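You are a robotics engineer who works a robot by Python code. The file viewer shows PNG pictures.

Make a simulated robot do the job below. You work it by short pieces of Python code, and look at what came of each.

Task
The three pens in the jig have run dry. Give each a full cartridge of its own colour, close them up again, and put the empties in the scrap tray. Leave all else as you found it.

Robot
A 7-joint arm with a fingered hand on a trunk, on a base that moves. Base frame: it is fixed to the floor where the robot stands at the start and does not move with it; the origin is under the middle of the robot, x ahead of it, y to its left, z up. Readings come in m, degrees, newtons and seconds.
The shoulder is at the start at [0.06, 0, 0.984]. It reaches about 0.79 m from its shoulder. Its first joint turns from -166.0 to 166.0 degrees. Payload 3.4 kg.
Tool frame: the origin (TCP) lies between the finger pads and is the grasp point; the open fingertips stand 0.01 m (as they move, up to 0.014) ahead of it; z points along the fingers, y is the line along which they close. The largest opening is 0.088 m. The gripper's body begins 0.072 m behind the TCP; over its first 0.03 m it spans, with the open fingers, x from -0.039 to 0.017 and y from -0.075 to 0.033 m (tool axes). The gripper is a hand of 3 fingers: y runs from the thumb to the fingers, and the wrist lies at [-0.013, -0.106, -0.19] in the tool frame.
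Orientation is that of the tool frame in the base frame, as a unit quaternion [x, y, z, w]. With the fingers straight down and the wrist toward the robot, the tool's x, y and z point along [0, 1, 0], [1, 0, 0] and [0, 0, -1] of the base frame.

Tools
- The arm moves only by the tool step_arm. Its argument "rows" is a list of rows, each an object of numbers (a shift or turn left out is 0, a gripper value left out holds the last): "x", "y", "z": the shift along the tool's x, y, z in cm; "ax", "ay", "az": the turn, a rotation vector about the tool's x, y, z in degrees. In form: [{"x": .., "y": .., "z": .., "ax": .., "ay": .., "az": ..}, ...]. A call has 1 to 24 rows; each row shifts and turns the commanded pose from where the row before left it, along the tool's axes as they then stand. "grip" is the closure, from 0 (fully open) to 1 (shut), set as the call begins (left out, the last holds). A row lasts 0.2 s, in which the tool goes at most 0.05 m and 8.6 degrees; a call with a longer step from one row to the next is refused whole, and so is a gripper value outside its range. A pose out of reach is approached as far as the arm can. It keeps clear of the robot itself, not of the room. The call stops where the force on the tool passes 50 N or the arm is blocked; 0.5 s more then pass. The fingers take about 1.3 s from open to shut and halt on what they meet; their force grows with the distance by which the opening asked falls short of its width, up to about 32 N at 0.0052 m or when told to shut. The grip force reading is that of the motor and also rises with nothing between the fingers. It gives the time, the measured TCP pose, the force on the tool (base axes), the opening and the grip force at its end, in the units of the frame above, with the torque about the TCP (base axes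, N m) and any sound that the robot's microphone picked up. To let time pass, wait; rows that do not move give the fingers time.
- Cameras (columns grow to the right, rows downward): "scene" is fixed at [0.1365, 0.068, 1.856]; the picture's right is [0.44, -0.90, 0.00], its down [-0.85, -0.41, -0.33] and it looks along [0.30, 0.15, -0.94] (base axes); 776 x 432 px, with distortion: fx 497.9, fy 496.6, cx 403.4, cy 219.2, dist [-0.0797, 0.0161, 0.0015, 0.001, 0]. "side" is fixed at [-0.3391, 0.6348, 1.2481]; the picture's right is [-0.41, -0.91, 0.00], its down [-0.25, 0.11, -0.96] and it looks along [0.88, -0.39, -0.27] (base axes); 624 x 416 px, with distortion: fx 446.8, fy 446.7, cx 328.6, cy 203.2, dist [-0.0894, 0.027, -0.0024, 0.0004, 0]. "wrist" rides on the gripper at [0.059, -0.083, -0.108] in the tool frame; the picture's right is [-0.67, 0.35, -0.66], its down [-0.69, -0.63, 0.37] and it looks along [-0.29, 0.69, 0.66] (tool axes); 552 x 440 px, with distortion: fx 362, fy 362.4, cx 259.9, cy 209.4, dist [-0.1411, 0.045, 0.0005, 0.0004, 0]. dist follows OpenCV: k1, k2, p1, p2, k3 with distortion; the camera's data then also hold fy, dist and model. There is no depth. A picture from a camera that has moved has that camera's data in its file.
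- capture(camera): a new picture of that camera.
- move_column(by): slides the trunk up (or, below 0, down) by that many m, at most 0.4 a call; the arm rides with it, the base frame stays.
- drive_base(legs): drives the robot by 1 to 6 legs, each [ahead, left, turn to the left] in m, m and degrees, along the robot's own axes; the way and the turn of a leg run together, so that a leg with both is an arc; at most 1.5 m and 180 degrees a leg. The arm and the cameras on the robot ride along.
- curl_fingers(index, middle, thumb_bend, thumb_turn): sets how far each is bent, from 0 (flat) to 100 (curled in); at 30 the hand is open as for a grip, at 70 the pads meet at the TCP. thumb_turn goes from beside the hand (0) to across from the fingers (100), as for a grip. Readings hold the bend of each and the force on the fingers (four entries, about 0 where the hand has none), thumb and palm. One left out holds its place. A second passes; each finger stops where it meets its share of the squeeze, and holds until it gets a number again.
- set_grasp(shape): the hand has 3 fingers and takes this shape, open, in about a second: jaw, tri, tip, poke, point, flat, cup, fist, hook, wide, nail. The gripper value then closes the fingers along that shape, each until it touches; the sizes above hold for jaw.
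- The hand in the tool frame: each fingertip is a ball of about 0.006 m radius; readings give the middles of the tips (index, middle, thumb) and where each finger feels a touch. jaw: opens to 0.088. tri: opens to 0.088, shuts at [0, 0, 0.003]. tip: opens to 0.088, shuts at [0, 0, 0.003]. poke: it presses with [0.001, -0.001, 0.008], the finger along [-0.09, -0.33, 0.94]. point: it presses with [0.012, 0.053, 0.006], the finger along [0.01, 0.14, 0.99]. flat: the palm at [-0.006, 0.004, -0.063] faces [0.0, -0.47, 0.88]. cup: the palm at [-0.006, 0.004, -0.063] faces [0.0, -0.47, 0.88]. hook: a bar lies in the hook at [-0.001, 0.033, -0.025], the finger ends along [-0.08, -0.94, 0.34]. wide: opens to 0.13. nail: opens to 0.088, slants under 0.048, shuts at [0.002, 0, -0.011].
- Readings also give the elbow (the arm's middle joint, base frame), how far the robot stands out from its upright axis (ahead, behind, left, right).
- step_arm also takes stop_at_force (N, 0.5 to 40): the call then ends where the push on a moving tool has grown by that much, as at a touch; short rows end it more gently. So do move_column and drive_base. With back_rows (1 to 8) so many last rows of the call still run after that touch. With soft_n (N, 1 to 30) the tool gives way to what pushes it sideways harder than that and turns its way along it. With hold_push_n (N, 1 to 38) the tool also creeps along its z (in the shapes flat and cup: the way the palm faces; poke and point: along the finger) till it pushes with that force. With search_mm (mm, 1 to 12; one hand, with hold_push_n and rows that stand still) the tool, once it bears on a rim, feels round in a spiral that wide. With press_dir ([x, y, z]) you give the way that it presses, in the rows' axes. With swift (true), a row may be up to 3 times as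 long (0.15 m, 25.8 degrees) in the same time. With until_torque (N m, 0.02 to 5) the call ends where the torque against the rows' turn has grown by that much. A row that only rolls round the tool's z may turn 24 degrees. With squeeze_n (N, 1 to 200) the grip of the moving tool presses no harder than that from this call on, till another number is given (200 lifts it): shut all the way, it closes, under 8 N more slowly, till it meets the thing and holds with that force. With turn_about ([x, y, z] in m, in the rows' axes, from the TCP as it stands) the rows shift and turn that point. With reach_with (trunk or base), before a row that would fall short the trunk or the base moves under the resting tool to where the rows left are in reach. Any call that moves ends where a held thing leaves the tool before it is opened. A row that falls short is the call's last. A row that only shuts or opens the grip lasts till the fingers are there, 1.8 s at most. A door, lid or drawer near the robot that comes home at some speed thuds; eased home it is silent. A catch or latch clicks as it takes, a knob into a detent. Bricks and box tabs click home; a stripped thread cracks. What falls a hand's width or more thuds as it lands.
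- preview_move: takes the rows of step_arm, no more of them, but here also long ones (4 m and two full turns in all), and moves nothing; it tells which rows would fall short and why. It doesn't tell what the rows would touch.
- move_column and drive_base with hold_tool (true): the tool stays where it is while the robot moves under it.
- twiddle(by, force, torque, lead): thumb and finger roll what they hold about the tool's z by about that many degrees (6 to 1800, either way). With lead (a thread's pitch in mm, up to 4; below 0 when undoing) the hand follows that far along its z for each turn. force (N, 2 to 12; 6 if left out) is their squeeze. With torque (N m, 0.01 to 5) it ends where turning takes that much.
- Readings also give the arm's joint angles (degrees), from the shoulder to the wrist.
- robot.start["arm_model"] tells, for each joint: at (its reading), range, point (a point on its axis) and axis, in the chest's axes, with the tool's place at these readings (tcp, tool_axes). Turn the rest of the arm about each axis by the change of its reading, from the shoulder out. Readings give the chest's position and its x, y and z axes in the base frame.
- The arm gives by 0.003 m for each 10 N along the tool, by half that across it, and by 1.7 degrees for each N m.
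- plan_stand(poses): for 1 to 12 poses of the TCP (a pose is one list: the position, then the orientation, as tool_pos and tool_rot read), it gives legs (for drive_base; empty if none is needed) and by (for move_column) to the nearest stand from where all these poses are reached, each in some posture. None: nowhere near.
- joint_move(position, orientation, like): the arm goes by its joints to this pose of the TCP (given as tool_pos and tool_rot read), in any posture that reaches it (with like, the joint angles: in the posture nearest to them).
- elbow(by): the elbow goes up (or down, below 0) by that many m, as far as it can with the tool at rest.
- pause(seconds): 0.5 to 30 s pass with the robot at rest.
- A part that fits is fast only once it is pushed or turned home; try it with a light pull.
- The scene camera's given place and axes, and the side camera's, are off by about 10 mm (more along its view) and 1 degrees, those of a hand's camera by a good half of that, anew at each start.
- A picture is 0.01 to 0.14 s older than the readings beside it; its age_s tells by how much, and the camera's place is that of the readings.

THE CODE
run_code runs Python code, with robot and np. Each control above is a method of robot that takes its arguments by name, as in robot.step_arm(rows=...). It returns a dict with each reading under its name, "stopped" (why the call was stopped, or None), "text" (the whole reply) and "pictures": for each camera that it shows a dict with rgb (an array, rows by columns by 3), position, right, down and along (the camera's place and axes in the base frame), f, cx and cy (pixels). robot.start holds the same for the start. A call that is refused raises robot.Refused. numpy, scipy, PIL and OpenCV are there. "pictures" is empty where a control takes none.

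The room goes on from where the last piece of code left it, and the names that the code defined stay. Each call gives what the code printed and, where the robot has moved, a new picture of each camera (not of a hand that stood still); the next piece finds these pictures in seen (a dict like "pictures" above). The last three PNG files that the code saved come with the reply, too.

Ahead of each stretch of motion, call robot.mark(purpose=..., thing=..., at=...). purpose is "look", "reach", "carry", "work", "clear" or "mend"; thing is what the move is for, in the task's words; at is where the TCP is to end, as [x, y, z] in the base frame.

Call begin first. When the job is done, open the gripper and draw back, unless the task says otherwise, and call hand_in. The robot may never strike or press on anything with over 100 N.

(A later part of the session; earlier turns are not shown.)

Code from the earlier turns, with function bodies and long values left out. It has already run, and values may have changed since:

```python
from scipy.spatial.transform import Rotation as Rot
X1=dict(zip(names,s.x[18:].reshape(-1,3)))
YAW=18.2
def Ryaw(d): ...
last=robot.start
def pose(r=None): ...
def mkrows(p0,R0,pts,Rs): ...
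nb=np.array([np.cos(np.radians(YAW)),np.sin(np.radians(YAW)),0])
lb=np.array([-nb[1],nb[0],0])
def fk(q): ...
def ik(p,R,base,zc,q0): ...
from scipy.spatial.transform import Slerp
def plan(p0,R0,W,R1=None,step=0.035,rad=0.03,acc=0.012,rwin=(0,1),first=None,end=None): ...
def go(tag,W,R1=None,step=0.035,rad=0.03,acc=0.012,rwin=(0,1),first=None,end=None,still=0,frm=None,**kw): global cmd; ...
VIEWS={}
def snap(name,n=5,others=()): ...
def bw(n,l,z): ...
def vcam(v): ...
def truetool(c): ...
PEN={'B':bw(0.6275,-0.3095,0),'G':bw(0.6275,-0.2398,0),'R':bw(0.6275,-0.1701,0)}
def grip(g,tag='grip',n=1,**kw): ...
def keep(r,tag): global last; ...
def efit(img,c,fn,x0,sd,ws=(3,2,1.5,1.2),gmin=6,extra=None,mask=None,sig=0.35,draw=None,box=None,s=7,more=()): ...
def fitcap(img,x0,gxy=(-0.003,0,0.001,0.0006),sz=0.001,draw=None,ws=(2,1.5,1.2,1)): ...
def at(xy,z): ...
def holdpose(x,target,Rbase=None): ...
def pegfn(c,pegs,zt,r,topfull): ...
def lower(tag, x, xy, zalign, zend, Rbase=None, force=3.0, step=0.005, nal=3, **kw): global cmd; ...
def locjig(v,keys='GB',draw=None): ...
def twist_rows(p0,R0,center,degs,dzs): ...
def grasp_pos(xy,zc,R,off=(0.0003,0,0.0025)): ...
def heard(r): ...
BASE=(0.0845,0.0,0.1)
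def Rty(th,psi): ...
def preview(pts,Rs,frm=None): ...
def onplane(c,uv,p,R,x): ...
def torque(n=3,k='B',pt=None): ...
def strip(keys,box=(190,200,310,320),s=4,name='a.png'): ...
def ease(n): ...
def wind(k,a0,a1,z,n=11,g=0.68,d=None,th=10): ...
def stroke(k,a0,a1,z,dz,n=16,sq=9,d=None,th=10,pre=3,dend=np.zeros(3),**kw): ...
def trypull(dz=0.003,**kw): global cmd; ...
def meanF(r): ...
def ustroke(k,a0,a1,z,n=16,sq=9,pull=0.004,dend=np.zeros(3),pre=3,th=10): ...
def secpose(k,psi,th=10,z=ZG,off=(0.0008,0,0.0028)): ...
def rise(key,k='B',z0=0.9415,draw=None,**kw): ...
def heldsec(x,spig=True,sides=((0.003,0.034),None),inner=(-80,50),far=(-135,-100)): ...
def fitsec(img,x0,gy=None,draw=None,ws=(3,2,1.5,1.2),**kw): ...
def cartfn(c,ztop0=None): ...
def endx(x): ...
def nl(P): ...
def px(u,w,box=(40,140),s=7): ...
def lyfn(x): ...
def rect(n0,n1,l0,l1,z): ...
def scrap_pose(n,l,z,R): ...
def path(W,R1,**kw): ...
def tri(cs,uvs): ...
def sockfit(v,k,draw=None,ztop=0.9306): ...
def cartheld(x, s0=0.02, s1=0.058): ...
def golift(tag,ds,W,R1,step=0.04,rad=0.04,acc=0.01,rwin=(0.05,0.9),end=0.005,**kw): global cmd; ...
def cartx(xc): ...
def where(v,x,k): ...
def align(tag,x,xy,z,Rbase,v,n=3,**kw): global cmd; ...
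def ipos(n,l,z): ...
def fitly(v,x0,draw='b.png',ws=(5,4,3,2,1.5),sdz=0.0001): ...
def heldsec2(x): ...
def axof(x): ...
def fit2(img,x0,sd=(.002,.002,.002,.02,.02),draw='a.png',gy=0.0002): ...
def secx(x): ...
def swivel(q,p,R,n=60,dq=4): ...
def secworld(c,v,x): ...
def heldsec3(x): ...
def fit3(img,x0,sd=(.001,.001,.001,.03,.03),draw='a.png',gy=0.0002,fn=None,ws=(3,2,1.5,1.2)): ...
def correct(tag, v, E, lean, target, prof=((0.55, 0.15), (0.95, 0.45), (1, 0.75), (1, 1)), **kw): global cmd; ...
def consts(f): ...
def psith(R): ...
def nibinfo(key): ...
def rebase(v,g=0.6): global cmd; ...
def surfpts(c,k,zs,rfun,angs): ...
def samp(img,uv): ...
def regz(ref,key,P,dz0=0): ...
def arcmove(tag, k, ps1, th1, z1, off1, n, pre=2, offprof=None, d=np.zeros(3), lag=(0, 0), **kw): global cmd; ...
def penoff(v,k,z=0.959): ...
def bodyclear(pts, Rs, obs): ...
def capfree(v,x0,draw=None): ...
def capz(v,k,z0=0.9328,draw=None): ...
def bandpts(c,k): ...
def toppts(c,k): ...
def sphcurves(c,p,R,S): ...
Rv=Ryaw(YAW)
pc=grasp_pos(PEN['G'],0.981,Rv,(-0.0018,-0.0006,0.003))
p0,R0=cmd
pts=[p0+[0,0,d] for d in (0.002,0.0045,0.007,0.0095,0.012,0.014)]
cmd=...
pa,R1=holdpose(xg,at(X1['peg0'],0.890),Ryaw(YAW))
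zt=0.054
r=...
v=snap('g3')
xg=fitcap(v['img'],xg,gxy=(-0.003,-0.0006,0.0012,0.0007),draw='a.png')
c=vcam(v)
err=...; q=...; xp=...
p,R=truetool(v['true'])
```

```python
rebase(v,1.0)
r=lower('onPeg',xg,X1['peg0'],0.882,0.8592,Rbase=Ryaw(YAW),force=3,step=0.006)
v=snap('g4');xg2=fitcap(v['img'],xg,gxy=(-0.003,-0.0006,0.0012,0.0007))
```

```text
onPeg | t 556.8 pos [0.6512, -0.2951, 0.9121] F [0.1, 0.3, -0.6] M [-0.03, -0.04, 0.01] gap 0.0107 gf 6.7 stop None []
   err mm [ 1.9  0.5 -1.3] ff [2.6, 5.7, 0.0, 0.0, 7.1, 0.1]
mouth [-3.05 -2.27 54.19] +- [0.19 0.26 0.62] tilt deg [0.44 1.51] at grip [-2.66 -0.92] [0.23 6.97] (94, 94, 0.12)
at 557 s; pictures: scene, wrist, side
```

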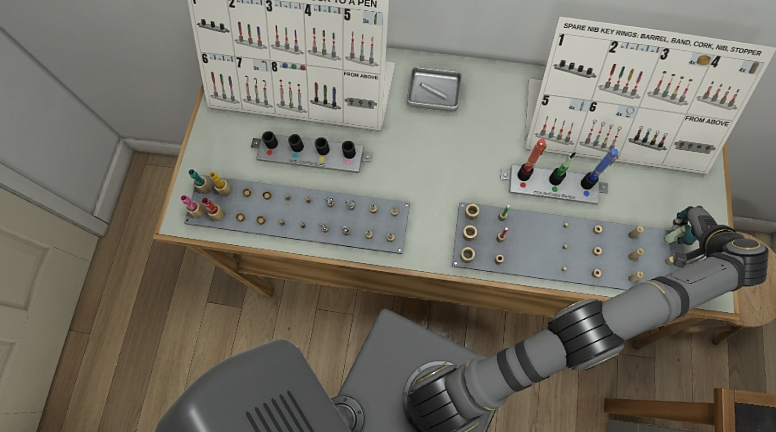

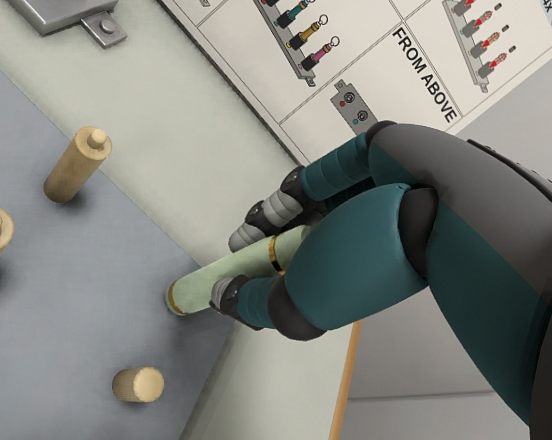

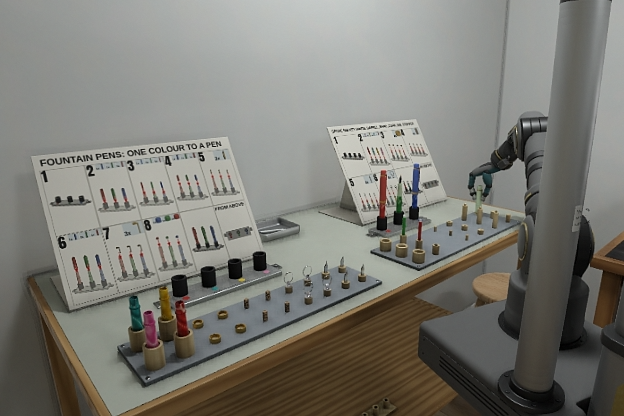

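```python
def SPHs(half):
    return [((0.005,half,0.003),0.007),((-0.009,half,0.003),0.007),((0,-half,0.002),0.007),((-0.003,0.012+half*0.62,-0.025),0.012),((-0.003,0.022,-0.055),0.018),((0,-0.013-half*0.62,-0.022),0.010),((0,-0.026-half*0.2,-0.05),0.016),((-0.005,-0.005,-0.08),0.03),((-0.01,-0.045,-0.10),0.034),((-0.011,-0.07,-0.135),0.036),((-0.013,-0.106,-0.19),0.05),((0.062,-0.088,-0.113),0.018)]
def clear(pts,Rs,obs,half=0.022,sub=3):
    S=SPHs(half);out={}
    P=[];Q=[]
    for i in range(len(pts)-1):
        sl=Slerp([0,1],Rot.from_matrix([Rs[i],Rs[i+1]]))
        for f in np.arange(sub)/sub: P.append(pts[i]*(1-f)+pts[i+1]*f);Q.append(sl(f).as_matrix())
    P.append(pts[-1]);Q.append(Rs[-1])
    for nm,(xy,rr,top) in obs.items():
        m=(9,0,0)
        for i,(p,R) in enumerate(zip(P,Q)):
            for j,(c,s) in enumerate(S):
                q=p+R@np.array(c);dh=np.linalg.norm(q[:2]-np.array(xy)[:2])-rr;dz=q[2]-top
                d=(np.hypot(max(dh,0),dz) if dz>0 else dh)-s
                if d<m[0]: m=(d,i/sub,j)
        out[nm]=(round(float(m[0])*1000),round(m[1],1),m[2])
    return out
def obs(open_=None,carts='GR',cap=True,pin=None):
    O={}
    for k in 'BGR': O['pen'+k]=(PEN[k]-lb*0.0015,0.0105,1.02) if k!=open_ else (PEN[k],0.007,1.002)
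    for k in carts: O['cart'+k]=(X1['cart'+k],0.004,0.931)
    if cap: O['cap']=(X1['peg0'],0.011,0.946)
    for i in range(3): O['tall%d'%i]=(X1['tall%d'%i],0.008,0.906)
    if pin is not None: O['sec']=(X1['pin%d'%pin],0.007,0.926)
    return O
print(lb,nb)
JO=(0,-0.0008,0.0022)
Rj=Rty(72,-110);pj=grasp_pos(PEN['G'],0.959,Rj,JO)
p0,R0=cmd
pts0=[p0,p0]+[p0+[0,0,d] for d in (0.008,0.024,0.046)]
pts,Rs=plan(pts0[-1],R0,[pts0[-1]+[0,0,0.03],bw(0.52,-0.36,1.0),pj-Rj[:,2]*0.075+[0,0,0.004],pj-Rj[:,2]*0.008],Rj,step=0.04,rad=0.04,acc=0.01,rwin=(0.02,0.9),first=0.024,end=0.006)
print(len(pts));
allp=pts0+list(pts);allR=[R0]*5+list(Rs)
preview(allp[:24],allR[:24]);print(clear(allp,allR,obs('G')))
tp,tR=twist_rows(pj,Rj,at(PEN['G'],0.959),np.linspace(0,52,8),np.zeros(8));print(clear(tp,tR,obs('G'),half=0.012))
q=np.array(last['joint angles'])
for p_,R_ in list(zip(allp,allR))[4::3]+list(zip(tp,tR))[::2]:
    q,e=ik(p_,R_,BASE,0.982,q);print(q.round(0),round(e,2))
```

```text
[-0.3123  0.95    0.    ] [0.95   0.3123 0.    ]
21
every row is in reach
fingertips at the last pose, as now bent (base frame): [[0.655, -0.04, 0.968], [0.651, -0.039, 0.955], [0.654, -0.016, 0.964]]
{'penB': (36, 25.0, 0), 'penG': (9, 25.0, 2), 'penR': (18, 25.0, 5), 'cartG': (26, 25.0, 9), 'cartR': (37, 23.0, 9), 'cap': (3, 0.0, 3), 'tall0': (59, 0.0, 0), 'tall1': (64, 0.0, 2), 'tall2': (88, 0.0, 5)}
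{'penB': (13, 7.0, 4), 'penG': (-3, 7.0, 2), 'penR': (18, 0.0, 6), 'cartG': (24, 0.0, 9), 'cartR': (28, 2.0, 10), 'cap': (172, 7.0, 7), 'tall0': (117, 7.0, 7), 'tall1': (134, 7.0, 7), 'tall2': (132, 7.0, 10)}
[ 36.  47. -10.  47.  42.  68. -70.] 0.0
[ 36.  33.  -9.  68.  50.  58. -65.] 0.0
[ 34.  15.  -6.  99.  69.  40. -67.] 0.0
[ 30.   1.  -2. 122. 105.  25. -82.] 0.0
[  85.  -14.   65.  137.  164.   25. -103.] 0.02
[ 89. -58.  81. 139. 164.  16. -39.] 0.01
[ 94. -67.  91. 125. 164.  -3. -12.] 0.0
[ 99. -68.  94. 121. 164.  -3. -11.] 0.0
[101. -69.  95. 119. 164.  -4. -11.] 0.0
[104. -69.  93. 126. 162.  21. -15.] 0.0
[112. -67.  93. 128. 159.  45. -20.] 0.0
[124. -65.  95. 125. 153.  67. -24.] 0.0
at 557 s; pictures: scene, wrist, side
```

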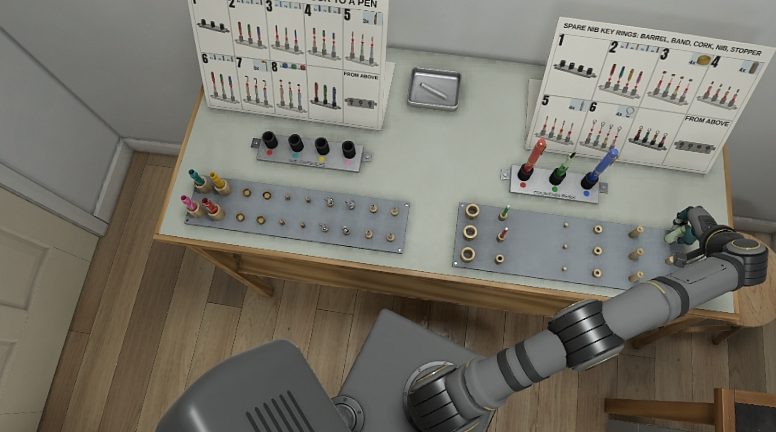

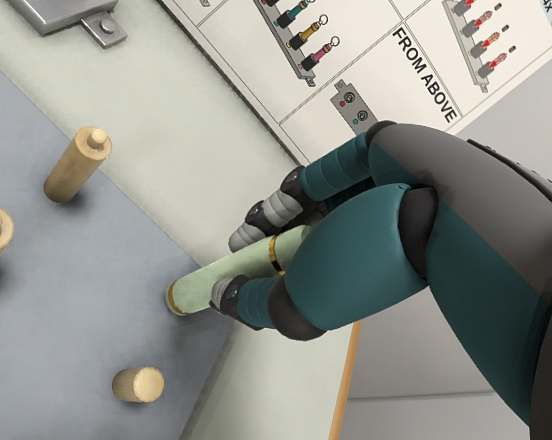

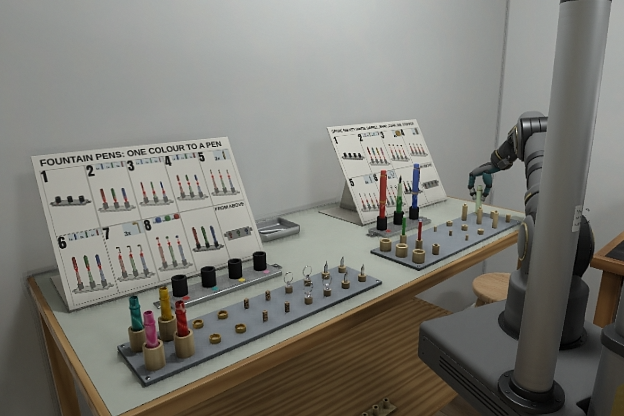

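```python
def fkw(q):
    p,R,pts=fk(q);Rz=Rot.from_euler('z',BASE[2],degrees=True).as_matrix();o=np.array([BASE[0],BASE[1],0.982])
    return Rz@p+o,Rz@R,[Rz@x+o for x in pts]
def jpath(q0,q1,n=24):
    Q=[np.array(q0)+(np.array(q1)-np.array(q0))*f for f in np.linspace(0,1,n+1)];F=[fkw(q) for q in Q]
    return [f[0] for f in F],[f[1] for f in F],[f[2] for f in F]
for k in 'GR':
  for seed in ([-10,10,-10,110,10,-45,90],[-30,20,-40,110,10,-30,90],[20,15,20,110,10,-45,70]):
    q=np.array(seed,float);print(k,seed)
    for ps in (-112,-95,-78,-60):
        R=Rty(72,ps);p=grasp_pos(PEN[k],0.959,R,JO);q,e=ik(p,R,BASE,0.982,q);print('  ',ps,q.round(0),round(e,2),'elbow',fkw(q)[2][3].round(3))
```

```text
G [-10, 10, -10, 110, 10, -45, 90]
   -112 [-16.  21.  -2. 117.  74. -56.  38.] 0.0 elbow [0.265 0.032 1.214]
   -95 [ -8.  15.  -4. 126.  45. -43.  52.] 0.0 elbow [0.243 0.012 1.226]
   -78 [  4.  13.  -2. 128.   3. -37.  78.] 0.0 elbow [ 0.238 -0.008  1.228]
   -60 [ 15.  17.  -3. 122. -42. -42. 106.] 0.0 elbow [ 0.252 -0.03   1.22 ]
G [-30, 20, -40, 110, 10, -30, 90]
   -112 [-39.  23. -28. 117.  79. -49.  40.] 0.01 elbow [0.256 0.069 1.21 ]
   -95 [-31.  16. -28. 126.  44. -40.  58.] 0.0 elbow [0.241 0.039 1.224]
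   -78 [-17.  14. -25. 128.  -0. -37.  85.] 0.0 elbow [0.241 0.014 1.227]
   -60 [ -6.  19. -25. 122. -42. -46. 112.] 0.0 elbow [ 0.261 -0.003  1.218]
G [20, 15, 20, 110, 10, -45, 70]
   -112 [ 11.  23.  28. 117.  69. -65.  34.] 0.0 elbow [ 0.275 -0.01   1.21 ]
   -95 [ 20.  16.  26. 126.  45. -48.  46.] 0.0 elbow [ 0.246 -0.02   1.224]
   -78 [ 33.  15.  28. 128.   6. -38.  68.] 0.0 elbow [ 0.235 -0.039  1.226]
   -60 [ 46.  20.  31. 122. -40. -36.  96.] 0.0 elbow [ 0.239 -0.071  1.217]
R [-10, 10, -10, 110, 10, -45, 90]
   -112 [-20.  21.   5. 117.  82. -66.  35.] 0.0 elbow [0.261 0.046 1.213]
   -95 [-15.  13.   3. 128.  58. -51.  45.] 0.0 elbow [0.235 0.025 1.228]
   -78 [ -5.  10.   1. 133.  22. -40.  65.] 0.0 elbow [0.222 0.008 1.233]
   -60 [  6.  11.  -0. 131. -25. -40.  95.] 0.0 elbow [ 0.23  -0.01   1.231]
R [-30, 20, -40, 110, 10, -30, 90]
   -112 [-43.  22. -20. 117.  87. -59.  36.] 0.0 elbow [0.246 0.078 1.212]
   -95 [-38.  14. -22. 128.  59. -47.  49.] 0.0 elbow [0.227 0.048 1.227]
   -78 [-28.  10. -23. 133.  20. -39.  70.] 0.0 elbow [0.22  0.025 1.233]
   -60 [-16.  12. -23. 131. -27. -42. 100.] 0.0 elbow [0.233 0.011 1.23 ]
R [20, 15, 20, 110, 10, -45, 70]
   -112 [  5.  24.  34. 117.  75. -75.  33.] 0.0 elbow [0.28  0.006 1.208]
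   -95 [ 13.  15.  32. 128.  57. -56.  41.] 0.0 elbow [ 0.244 -0.004  1.226]
   -78 [ 23.  11.  30. 133.  24. -42.  59.] 0.0 elbow [ 0.224 -0.015  1.232]
   -60 [ 37.  13.  31. 131. -22. -38.  86.] 0.0 elbow [ 0.227 -0.039  1.229]
at 557 s; pictures: none, as the robot has not moved
```

```python
p0,R0=cmd
pup=p0+[0,0,0.06]
qa,e=ik(pup,R0,BASE,0.982,np.array(last['joint angles']));print(qa.round(0))
for back,up,ps in [(0.06,0.0,-108),(0.07,0.03,-108),(0.04,0.0,-108)]:
    Rj=Rty(72,ps);pj=grasp_pos(PEN['G'],0.959,Rj,JO);pp=pj-Rj[:,2]*back+[0,0,up]
    qb,e=ik(pp,Rj,BASE,0.982,np.array([-8,15,0,120,65,-50,40.]));print(qb.round(0),e.round(2))
    P,Q,J=jpath(qa,qb)
    print(clear(P,Q,obs('G'),sub=1))
    for i in range(0,25,3): print('   ',np.round(nl(P[i]),3),P[i][2].round(3),'wrist',J[i][5].round(3))
```

```text
[ 36.  47. -10.  44.  42.  71. -68.]
[-11.   6.   3. 133.  70. -55.  40.] 0.0
{'penB': (-25, 15.0, 7), 'penG': (-13, 18.0, 6), 'penR': (28, 21.0, 5), 'cartG': (42, 24.0, 8), 'cartR': (38, 24.0, 8), 'cap': (18, 1.0, 2), 'tall0': (74, 2.0, 2), 'tall1': (89, 0.0, 2), 'tall2': (110, 0.0, 2)}
    [ 0.524 -0.484] 0.973 wrist [ 0.547 -0.339  1.161]
    [ 0.586 -0.455] 0.977 wrist [ 0.568 -0.289  1.146]
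    [ 0.635 -0.42 ] 0.98 wrist [ 0.581 -0.233  1.131]
    [ 0.668 -0.382] 0.981 wrist [ 0.583 -0.174  1.114]
    [ 0.684 -0.343] 0.979 wrist [ 0.573 -0.114  1.097]
    [ 0.681 -0.306] 0.975 wrist [ 0.552 -0.056  1.079]
    [ 0.66  -0.273] 0.972 wrist [ 0.52  -0.004  1.061]
    [ 0.622 -0.245] 0.972 wrist [0.477 0.04  1.043]
    [ 0.571 -0.222] 0.978 wrist [0.427 0.072 1.025]
[-11.  -1.   3. 134.  75. -53.  32.] 0.0
{'penB': (0, 18.0, 3), 'penG': (4, 20.0, 2), 'penR': (26, 21.0, 5), 'cartG': (75, 24.0, 8), 'cartR': (69, 24.0, 8), 'cap': (20, 0.0, 2), 'tall0': (79, 2.0, 2), 'tall1': (89, 0.0, 2), 'tall2': (110, 0.0, 2)}
    [ 0.524 -0.484] 0.973 wrist [ 0.547 -0.339  1.161]
    [ 0.587 -0.453] 0.986 wrist [ 0.566 -0.287  1.154]
    [ 0.636 -0.416] 0.999 wrist [ 0.577 -0.231  1.145]
    [ 0.669 -0.377] 1.009 wrist [ 0.577 -0.171  1.135]
    [ 0.683 -0.337] 1.014 wrist [ 0.566 -0.111  1.123]
    [ 0.679 -0.299] 1.015 wrist [ 0.543 -0.053  1.109]
    [ 0.656 -0.266] 1.013 wrist [ 0.51  -0.002  1.093]
    [ 0.616 -0.239] 1.01 wrist [0.467 0.041 1.076]
    [ 0.562 -0.219] 1.011 wrist [0.418 0.072 1.058]
[-11.  10.   3. 129.  69. -55.  40.] 0.0
{'penB': (-33, 15.0, 7), 'penG': (-15, 19.0, 6), 'penR': (26, 22.0, 5), 'cartG': (33, 24.0, 8), 'cartR': (37, 24.0, 9), 'cap': (17, 1.0, 2), 'tall0': (74, 2.0, 2), 'tall1': (89, 0.0, 2), 'tall2': (110, 0.0, 2)}
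    [ 0.524 -0.484] 0.973 wrist [ 0.547 -0.339  1.161]
    [ 0.586 -0.456] 0.974 wrist [ 0.569 -0.29   1.145]
    [ 0.636 -0.424] 0.975 wrist [ 0.583 -0.235  1.127]
    [ 0.67  -0.387] 0.974 wrist [ 0.587 -0.177  1.109]
    [ 0.688 -0.35 ] 0.972 wrist [ 0.581 -0.118  1.091]
    [ 0.688 -0.314] 0.968 wrist [ 0.562 -0.06   1.072]
    [ 0.67  -0.282] 0.964 wrist [ 0.533 -0.008  1.054]
    [ 0.636 -0.253] 0.965 wrist [0.493 0.038 1.036]
    [ 0.589 -0.228] 0.972 wrist [0.446 0.073 1.019]
at 557 s; pictures: none, as the robot has not moved
```

```python
def clearmin(P,Q,O,half=0.022):
    S=SPHs(half);C=np.array([c for c,s in S]);rs=np.array([s for c,s in S])
    W=np.array([p+C@R.T for p,R in zip(P,Q)]);m=9
    for xy,rr,top in O.values():
        dh=np.linalg.norm(W[...,:2]-np.array(xy)[:2],axis=2)-rr;dz=W[...,2]-top
        m=min(m,(np.where(dz>0,np.hypot(np.maximum(dh,0),dz),dh)-rs).min())
    return min(m,(W[...,2]-rs).min()-0.885)
O=obs('G');res=[]
Rj=Rty(72,-106);pj=grasp_pos(PEN['G'],0.959,Rj,JO)
Bs=[]
for back,up in [(0.06,0.0),(0.08,0.0),(0.08,0.02),(0.10,0.0),(0.10,0.02)]:
    for thB,psB in [(72,-106),(62,-100),(62,-90)]:
        RB=Rty(thB,psB);pp=pj-Rj[:,2]*back+[0,0,up];qb,e=ik(pp,RB,BASE,0.982,np.array([-8,10,0,125,65,-50,40.]));Bs.append((back,up,thB,psB,pp,qb))
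for nA in (0.44,0.48):
  for lA in (-0.38,-0.32,-0.27):
    for psA,thA in [(-30,15),(-50,20),(-70,20),(-60,35)]:
        pA=bw(nA,lA,0.99);RA=Rty(thA,psA);q=qa.copy()
        sl=Slerp([0,1],Rot.from_matrix([R0,RA]))
        for f in (0.33,0.66,1): q,e=ik(pup+(pA-pup)*f,sl(f).as_matrix(),BASE,0.982,q)
        for B in Bs:
            P,Q,J=jpath(q,B[5],10);L=np.linalg.norm(np.diff(P,axis=0),axis=1).sum()+np.linalg.norm(pA-pup)+np.linalg.norm(B[4]-pj)
            res.append((round(L,3),round(clearmin(P,Q,O)*1000),nA,lA,psA,thA,B[:4],q.round(0).tolist(),B[5].round(0).tolist()))
res=[r_ for r_ in res if r_[1]>=35];res.sort(key=lambda r_:r_[0])
for r_ in res[:14]: print(r_)
print(np.linalg.norm(pj-pup))
```

```text
(np.float64(0.367), 38, 0.48, -0.38, -60, 35, (0.06, 0.0, 62, -90), [29.0, 6.0, -12.0, 109.0, 55.0, 34.0, -25.0], [-6.0, -3.0, -3.0, 137.0, 52.0, -30.0, 34.0])
(np.float64(0.372), 38, 0.48, -0.32, -60, 35, (0.06, 0.0, 62, -90), [28.0, -5.0, -6.0, 121.0, 51.0, 28.0, -19.0], [-6.0, -3.0, -3.0, 137.0, 52.0, -30.0, 34.0])
(np.float64(0.376), 35, 0.48, -0.32, -50, 20, (0.06, 0.0, 62, -90), [23.0, -3.0, -8.0, 114.0, 27.0, 33.0, -10.0], [-6.0, -3.0, -3.0, 137.0, 52.0, -30.0, 34.0])
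(np.float64(0.38), 39, 0.48, -0.32, -60, 35, (0.06, 0.0, 62, -100), [28.0, -5.0, -6.0, 121.0, 51.0, 28.0, -19.0], [-9.0, -0.0, 1.0, 133.0, 72.0, -40.0, 24.0])
(np.float64(0.383), 53, 0.48, -0.38, -60, 35, (0.08, 0.0, 62, -90), [29.0, 6.0, -12.0, 109.0, 55.0, 34.0, -25.0], [-6.0, -8.0, -3.0, 140.0, 54.0, -29.0, 31.0])
(np.float64(0.384), 56, 0.48, -0.32, -60, 35, (0.08, 0.0, 62, -90), [28.0, -5.0, -6.0, 121.0, 51.0, 28.0, -19.0], [-6.0, -8.0, -3.0, 140.0, 54.0, -29.0, 31.0])
(np.float64(0.387), 38, 0.48, -0.27, -60, 35, (0.06, 0.0, 62, -90), [30.0, -13.0, 2.0, 129.0, 48.0, 25.0, -11.0], [-6.0, -3.0, -3.0, 137.0, 52.0, -30.0, 34.0])
(np.float64(0.392), 36, 0.48, -0.38, -50, 20, (0.08, 0.0, 62, -90), [22.0, 8.0, -16.0, 102.0, 35.0, 38.0, -20.0], [-6.0, -8.0, -3.0, 140.0, 54.0, -29.0, 31.0])
(np.float64(0.392), 49, 0.48, -0.38, -60, 35, (0.08, 0.02, 62, -90), [29.0, 6.0, -12.0, 109.0, 55.0, 34.0, -25.0], [-6.0, -11.0, -3.0, 139.0, 61.0, -27.0, 23.0])
(np.float64(0.392), 56, 0.48, -0.32, -60, 35, (0.08, 0.02, 62, -90), [28.0, -5.0, -6.0, 121.0, 51.0, 28.0, -19.0], [-6.0, -11.0, -3.0, 139.0, 61.0, -27.0, 23.0])
(np.float64(0.393), 46, 0.48, -0.32, -50, 20, (0.08, 0.0, 62, -90), [23.0, -3.0, -8.0, 114.0, 27.0, 33.0, -10.0], [-6.0, -8.0, -3.0, 140.0, 54.0, -29.0, 31.0])
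(np.float64(0.394), 41, 0.48, -0.27, -60, 35, (0.06, 0.0, 62, -100), [30.0, -13.0, 2.0, 129.0, 48.0, 25.0, -11.0], [-9.0, -0.0, 1.0, 133.0, 72.0, -40.0, 24.0])
(np.float64(0.394), 56, 0.48, -0.27, -60, 35, (0.08, 0.0, 62, -90), [30.0, -13.0, 2.0, 129.0, 48.0, 25.0, -11.0], [-6.0, -8.0, -3.0, 140.0, 54.0, -29.0, 31.0])
(np.float64(0.395), 51, 0.48, -0.32, -60, 35, (0.08, 0.0, 62, -100), [28.0, -5.0, -6.0, 121.0, 51.0, 28.0, -19.0], [-9.0, -5.0, 1.0, 137.0, 74.0, -40.0, 22.0])
0.2639962858338675
at 557 s; pictures: none, as the robot has not moved
```

```python
pA=bw(0.485,-0.35,0.99);RA=Rty(35,-60)
robot.mark(purpose='clear',thing='green pen cap',at=list(pA))
r=grip(0.6,'open')
robot.mark(purpose='reach',thing='green pen section',at=list(pj))
r=golift('toA',[0.007,0.02,0.038],[pA],RA,step=0.035,rad=0.04,rwin=(0.1,1.0),end=0.012)
RB=Rty(64,-97);pB=pj-Rj[:,2]*0.075
qb,e=ik(pB,RB,BASE,0.982,np.array([-3,-3,0,135,62,-35,28.]));print(qb.round(0),e)
P,Q,J=jpath(r['joint angles'],qb);print(clear(P,Q,obs('G'),sub=1))
for i in range(0,25,4): print('   ',np.round(nl(P[i]),3),P[i][2].round(3),'wrist',J[i][5].round(3))
print(r['chest position'])
```

```text
open | t 558.2 pos [0.6512, -0.295, 0.9123] F [0.9, 0.6, 0.2] M [0.0, -0.01, 0.0] gap 0.0339 gf 0.0 stop None ['mean force: [-0.14, -0.24, -0.07]']
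   tips [[0.0059, 0.024, 0.003], [-0.009, 0.0234, 0.004], [-0.0003, -0.0238, 0.0033]] ff [0.0, 0.0, 0.1, 0.1, 0.0, 0.0]
toA | t 562.4 pos [0.5694, -0.181, 0.9901] F [-0.5, 1.7, 0.2] M [-0.01, 0.01, -0.04] gap 0.0341 gf 0.0 stop None []
   rows 15 [[0.0059, 0.024, 0.003], [-0.009, 0.0234, 0.004], [-0.0003, -0.0238, 0.0033]] [0.0, 0.0, 0.1, 0.0, 0.1, 0.1] [23.1, 1.3, -14.0, 114.8, 53.4, 31.1, -22.5]
[ -5.  -5.   2. 138.  64. -38.  30.] 0.0002100773337652431
{'penB': (45, 14.0, 0), 'penG': (50, 18.0, 2), 'penR': (54, 24.0, 2), 'cartG': (71, 24.0, 8), 'cartR': (58, 24.0, 8), 'cap': (106, 0.0, 1), 'tall0': (74, 3.0, 1), 'tall1': (74, 0.0, 1), 'tall2': (92, 0.0, 1)}
    [ 0.486 -0.35 ] 0.987 wrist [ 0.413 -0.2    1.136]
    [ 0.515 -0.332] 0.981 wrist [ 0.427 -0.16   1.121]
    [ 0.538 -0.311] 0.976 wrist [ 0.435 -0.118  1.107]
    [ 0.553 -0.289] 0.973 wrist [ 0.436 -0.077  1.094]
    [ 0.561 -0.266] 0.973 wrist [ 0.431 -0.037  1.08 ]
    [ 0.562 -0.243] 0.976 wrist [0.42  0.    1.067]
    [ 0.557 -0.22 ] 0.983 wrist [0.404 0.034 1.055]
[0.0851, -0.0005, 0.983]
at 562 s; pictures: scene, wrist, side
```

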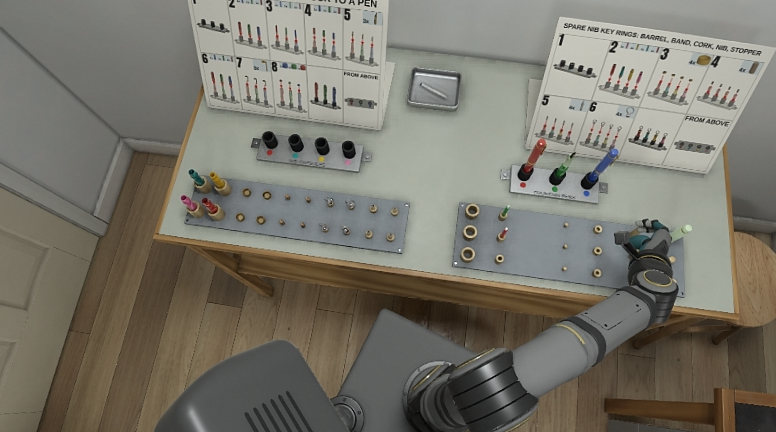

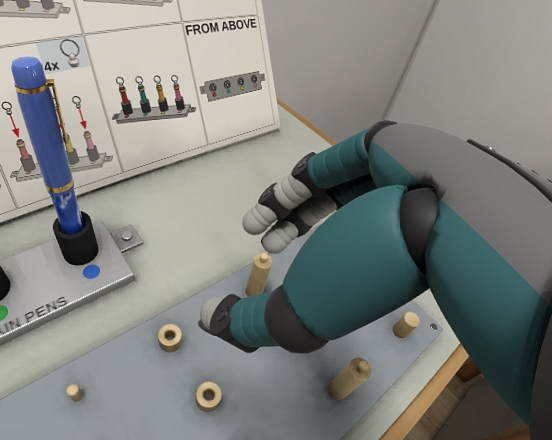

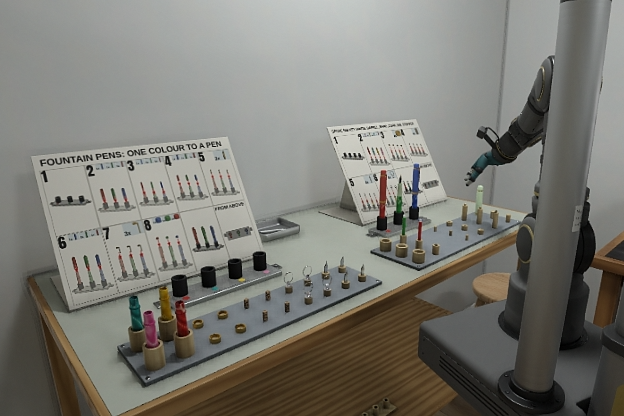

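```python
def jmove(tag,p,R,like):
    global cmd
    r=keep(robot.joint_move(position=[float(x) for x in p],orientation=[float(x) for x in Rot.from_matrix(R).as_quat()],like=[float(x) for x in like]),tag)
    cmd=[np.array(p),R];pp,RR=pose(r);print('   q',r['joint angles'],'err',((pp-p)*1000).round(1),np.degrees(Rot.from_matrix(RR@R.T).as_rotvec()).round(2));return r
r=jmove('wristUp',pB,RB,qb)
v=snap('g5');v['k']='G';locjig(v,'RG',draw='a.png')
```

```text
wristUp | t 564.2 pos [0.5975, -0.0353, 0.9831] F [-0.1, 0.3, 0.0] M [-0.01, 0.0, 0.0] gap 0.0342 gf 0.1 stop None []
   q [0.2, -4.1, 7.5, 138.4, 63.3, -38.0, 31.0] err [-0.2  0.1  0.2] [-0.16 -0.23 -0.08]
loc [-0.71  1.67 -1.15  0.08  0.  ] (49, 96, 0.06) true [ 0.5972 -0.037   0.9832] true-cmd [-0.44 -1.59  0.36] [-0.14 -0.22 -0.06]
at 564 s; pictures: scene, wrist, side, a.png
```

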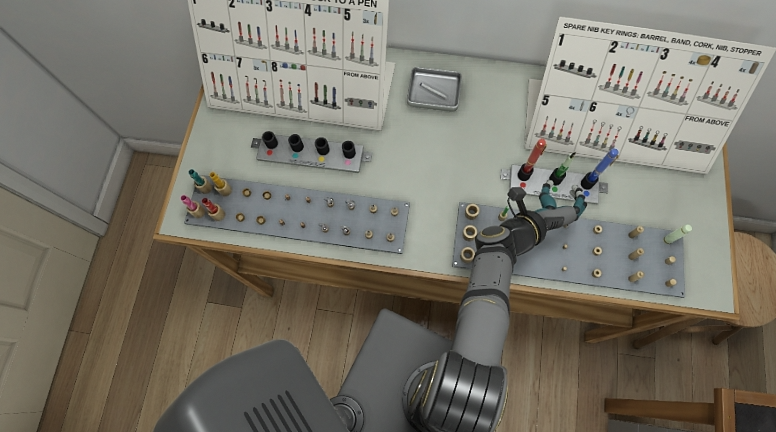

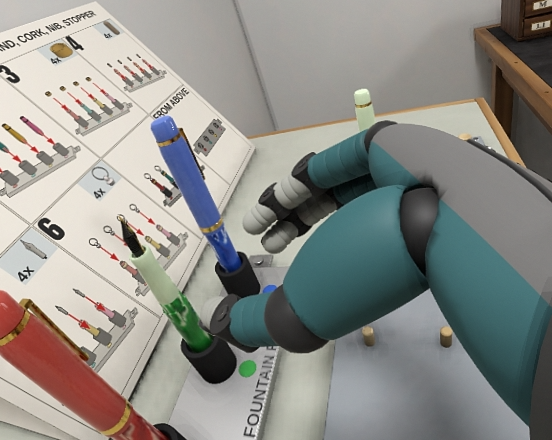

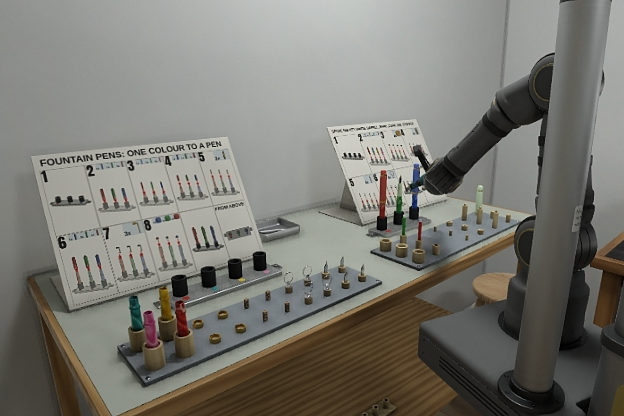

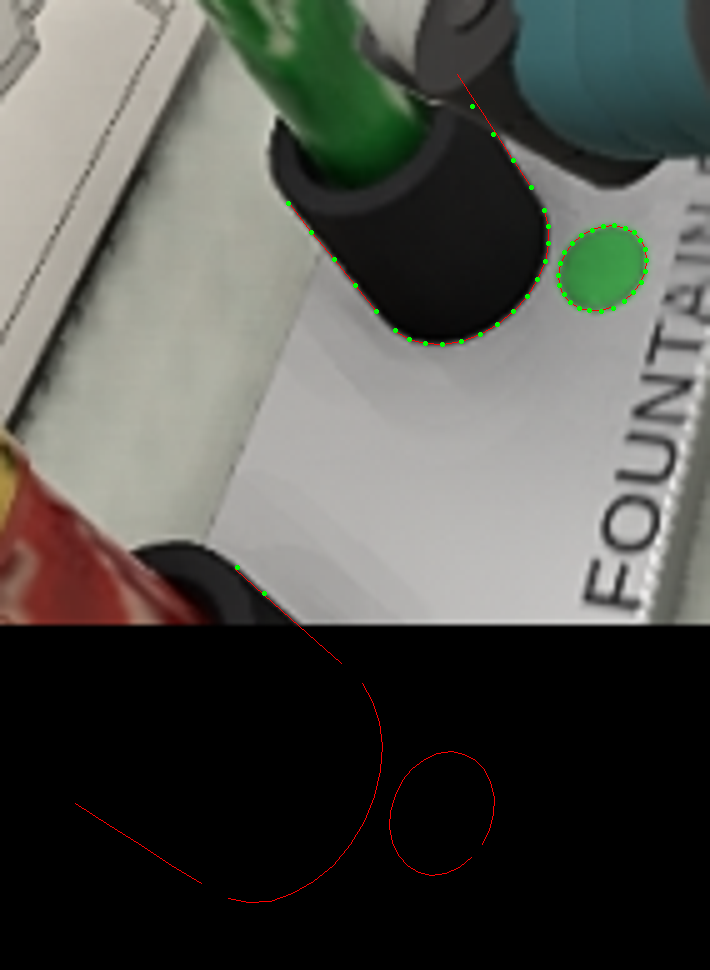

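```python
rebase(v,0.8)
JO=(0,-0.0008,0.0024)
Rj=Rty(73,-106);pj=grasp_pos(PEN['G'],0.959,Rj,JO)
pts,Rs=plan(cmd[0],cmd[1],[pj],Rj,step=0.018,acc=0.006,rwin=(0,0.7),end=0.004);print(clear([cmd[0]]+list(pts),[cmd[1]]+list(Rs),obs('G')))
robot.mark(purpose='reach',thing='green pen section',at=list(pj))
r=go('in',[pj],Rj,step=0.018,acc=0.006,rwin=(0,0.7),end=0.004,grip=0.64)
v=snap('g6');v['k']='G';locjig(v,'G',draw='a.png');penoff(v,'G')
```

```text
{'penB': (31, 7.0, 0), 'penG': (7, 7.0, 2), 'penR': (19, 7.0, 5), 'cartG': (22, 7.0, 9), 'cartR': (31, 5.0, 9), 'cap': (217, 7.0, 4), 'tall0': (156, 7.0, 4), 'tall1': (172, 3.3, 4), 'tall2': (187, 0.0, 4)}
in | t 565.9 pos [0.6697, -0.0318, 0.9598] F [0.4, 0.5, -0.1] M [-0.01, 0.04, -0.04] gap 0.0319 gf 0.1 stop None []
   rows 7 err mm [1.  0.9 0.1] rot err [ 0.31  0.09 -0.12] q [-7.0, 18.8, 4.4, 121.2, 63.3, -53.7, 42.7]
loc [0.84 1.97 0.09 0.08 0.01] (48, 48, 0.05) true [ 0.6686 -0.0338  0.9599] true-cmd [-0.11 -1.1   0.19] [ 0.23  0.13 -0.09]
pen in tool [ 0.   -1.9   2.56] z 0.9599
at 566 s; pictures: scene, wrist, side, a.png
```

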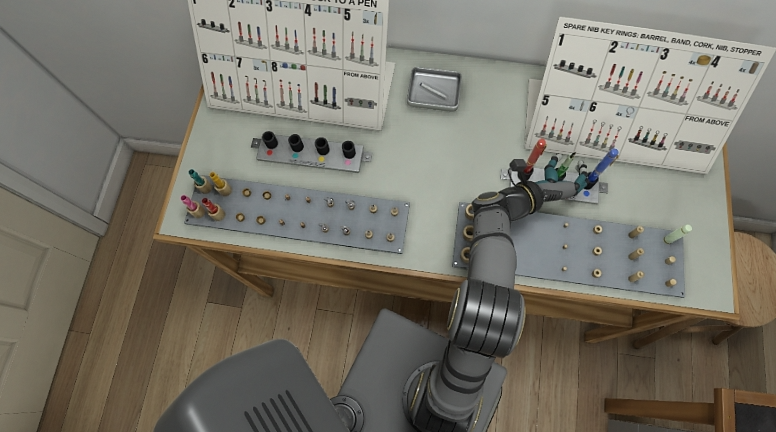

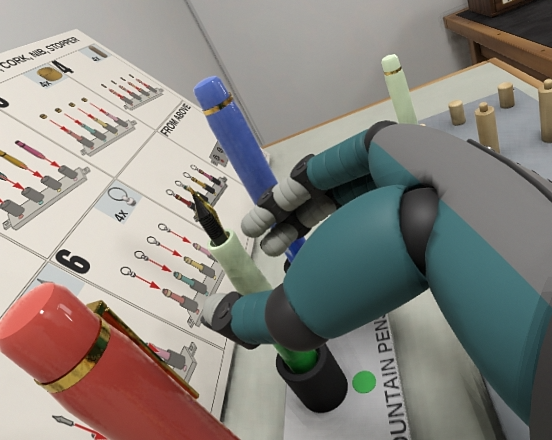

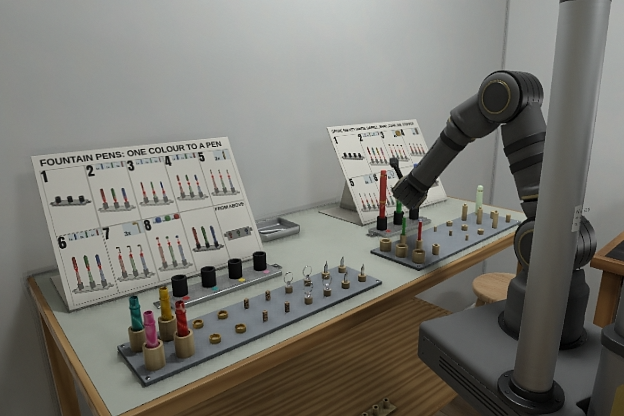

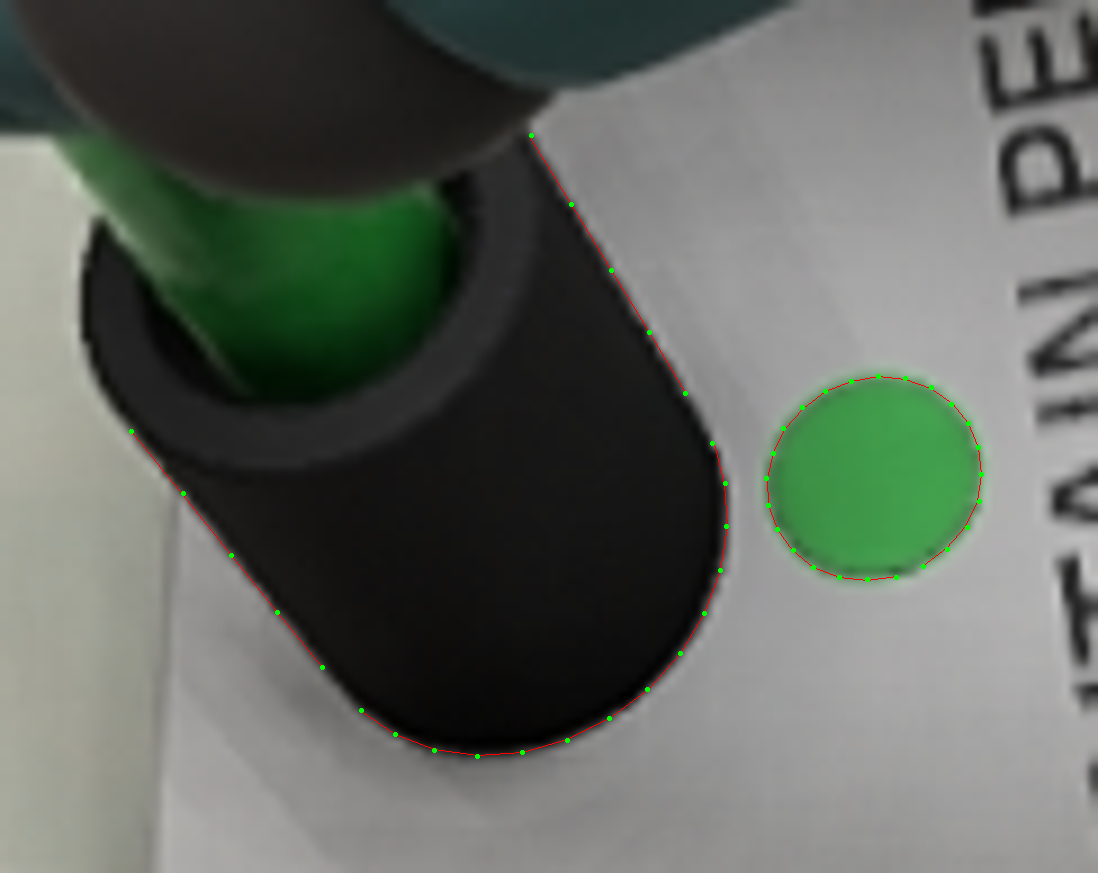

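```python
rebase(v,0.7)
robot.mark(purpose='work',thing='green pen section',at=list(grasp_pos(PEN['G'],0.959,Rty(73,-60),JO)))
r=grip(1,n=2,squeeze_n=22);v=snap('g7');v['k']='G';locjig(v,'G');penoff(v,'G')
def jturn(tag,k,deg,n,fwd=0.0005,dz=0,**kw):
    global cmd
    p0,R0=cmd;u=np.linspace(0,1,n+1)[1:]
    pts,Rs=twist_rows(p0,R0,at(PEN[k],0.959),deg*u,dz*u)
    pts=[p+R[:,2]*fwd*min(1,3*f) for p,R,f in zip(pts,Rs,u)]
    r=keep(robot.step_arm(rows=mkrows(p0,R0,pts,Rs),**kw),tag);cmd=[pts[-1],Rs[-1]]
    if r['stopped']: cmd=list(pose(r))
    print('  ',r['fingertips'],r['touch'],r['finger forces'],r['joint angles'],np.round(psith(pose(r)[1]),1));return r
r=jturn('loosen','G',46,12,fwd=0.0004,dz=0.0002)
v=snap('g8');v['k']='G';locjig(v,'G');penoff(v,'G')
strip(['g7','g8'],box=(170,170,350,400),s=4)
```

```text
grip | t 567.8 pos [0.67, -0.0315, 0.9593] F [-0.1, 0.7, 0.3] M [0.03, 0.0, -0.01] gap 0.007 gf 22.2 stop None ['mean force: [-0.05, 0.16, 0.1]']
   tips [[0.0033, 0.0083, 0.003], [-0.0085, 0.0085, 0.0017], [-0.0003, -0.0106, 0.0013]] ff [12.9, 5.7, 0.0, 0.0, 20.1, 0.0]
loc [0.82 1.93 0.05 0.08 0.02] (48, 48, 0.07) true [ 0.669  -0.0334  0.9595] true-cmd [ 0.29  0.05 -0.34] [0.05 0.08 0.01]
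pen in tool [ 0.   -1.53  2.21] z 0.9595
loosen | t 570.8 pos [0.6729, -0.032, 0.958] F [0.7, -1.0, 1.2] M [-0.06, -0.01, -0.09] gap 0.0057 gf 22.3 stop None []
   [[0.0037, 0.0067, 0.0033], [-0.0085, 0.0075, 0.0014], [0.0009, -0.0111, 0.0017]] [[0.0037, 0.0041, 0.0018], [-0.0079, 0.005, 0.0034], [0.001, -0.0081, 0.0018]] [14.1, 7.6, 0.1, 0.0, 21.0, 0.0] [21.1, 18.6, 4.2, 121.8, -40.4, -41.7, 103.7] [-60.   72.7]
loc [-0.08  0.96 -0.02  0.08 -0.  ] (48, 48, 0.08) true [ 0.6716 -0.0335  0.9589] true-cmd [ 0.74  0.86 -1.06] [-0.2   0.13 -0.09]
pen in tool [ 0.   -1.55  0.92] z 0.9589
at 571 s; pictures: scene, wrist, side, a.png
```

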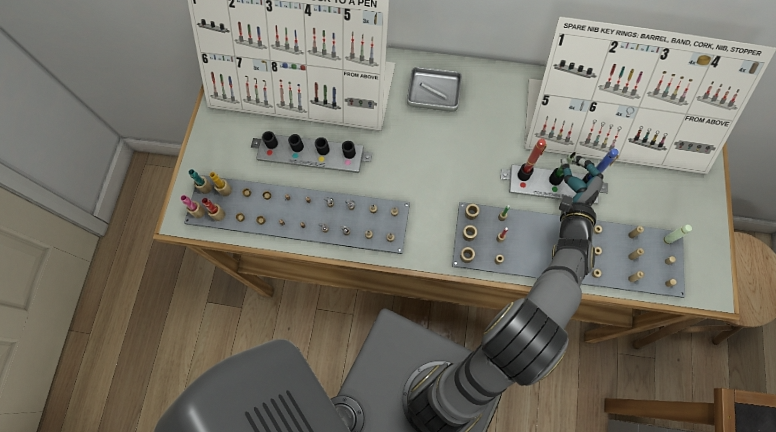

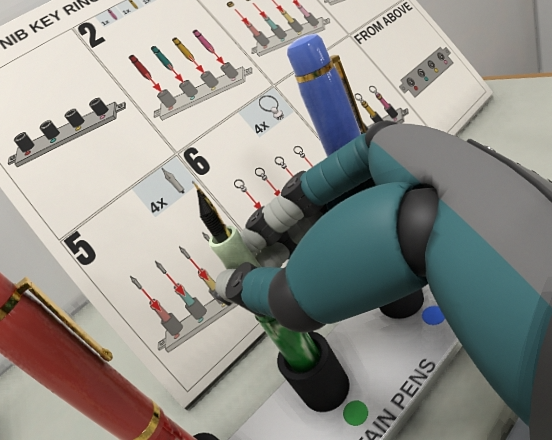

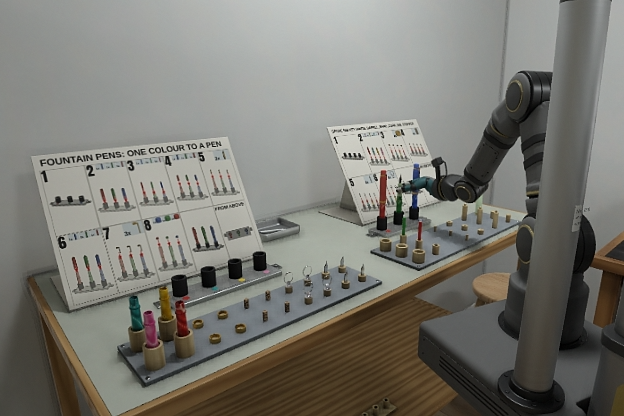

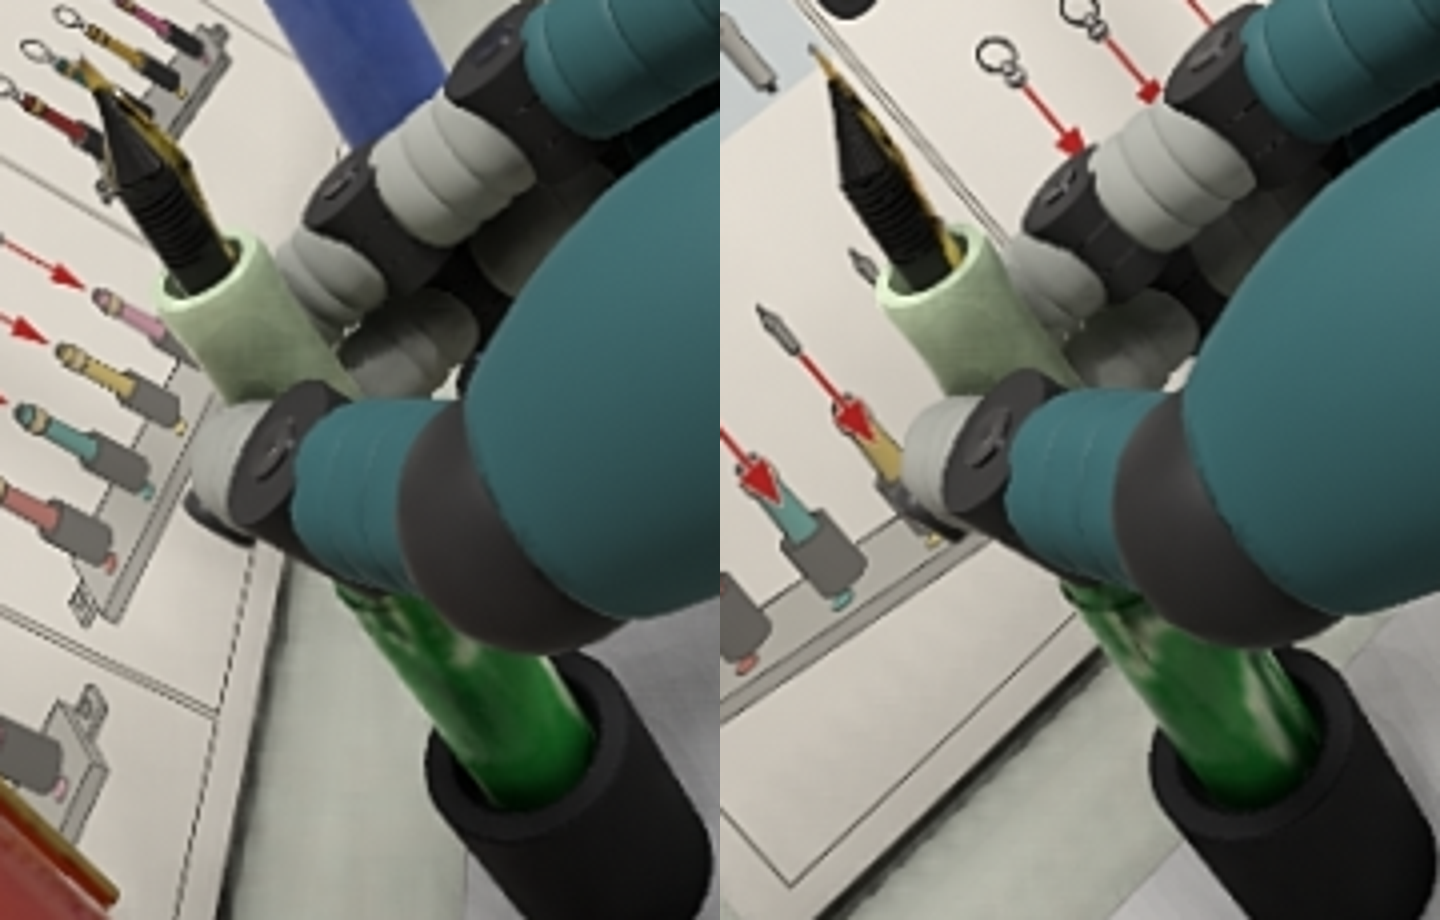

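```python
F,M=torque(4,'G',pt=truetool(VIEWS['g8']['true'])[0])
```

```text
F [ 0.8  -1.    1.32] M [-0.07   0.004 -0.076] sd [0.014 0.016 0.016] about axis [-0.072  0.003 -0.075] t 572.9 [[0.0037, 0.0067, 0.0033], [-0.0085, 0.0075, 0.0014], [0.0009, -0.0111, 0.0017]] [14.3, 7.6, 0.0, 0.0, 20.9, 0.0]
at 573 s; pictures: scene, wrist, side
```

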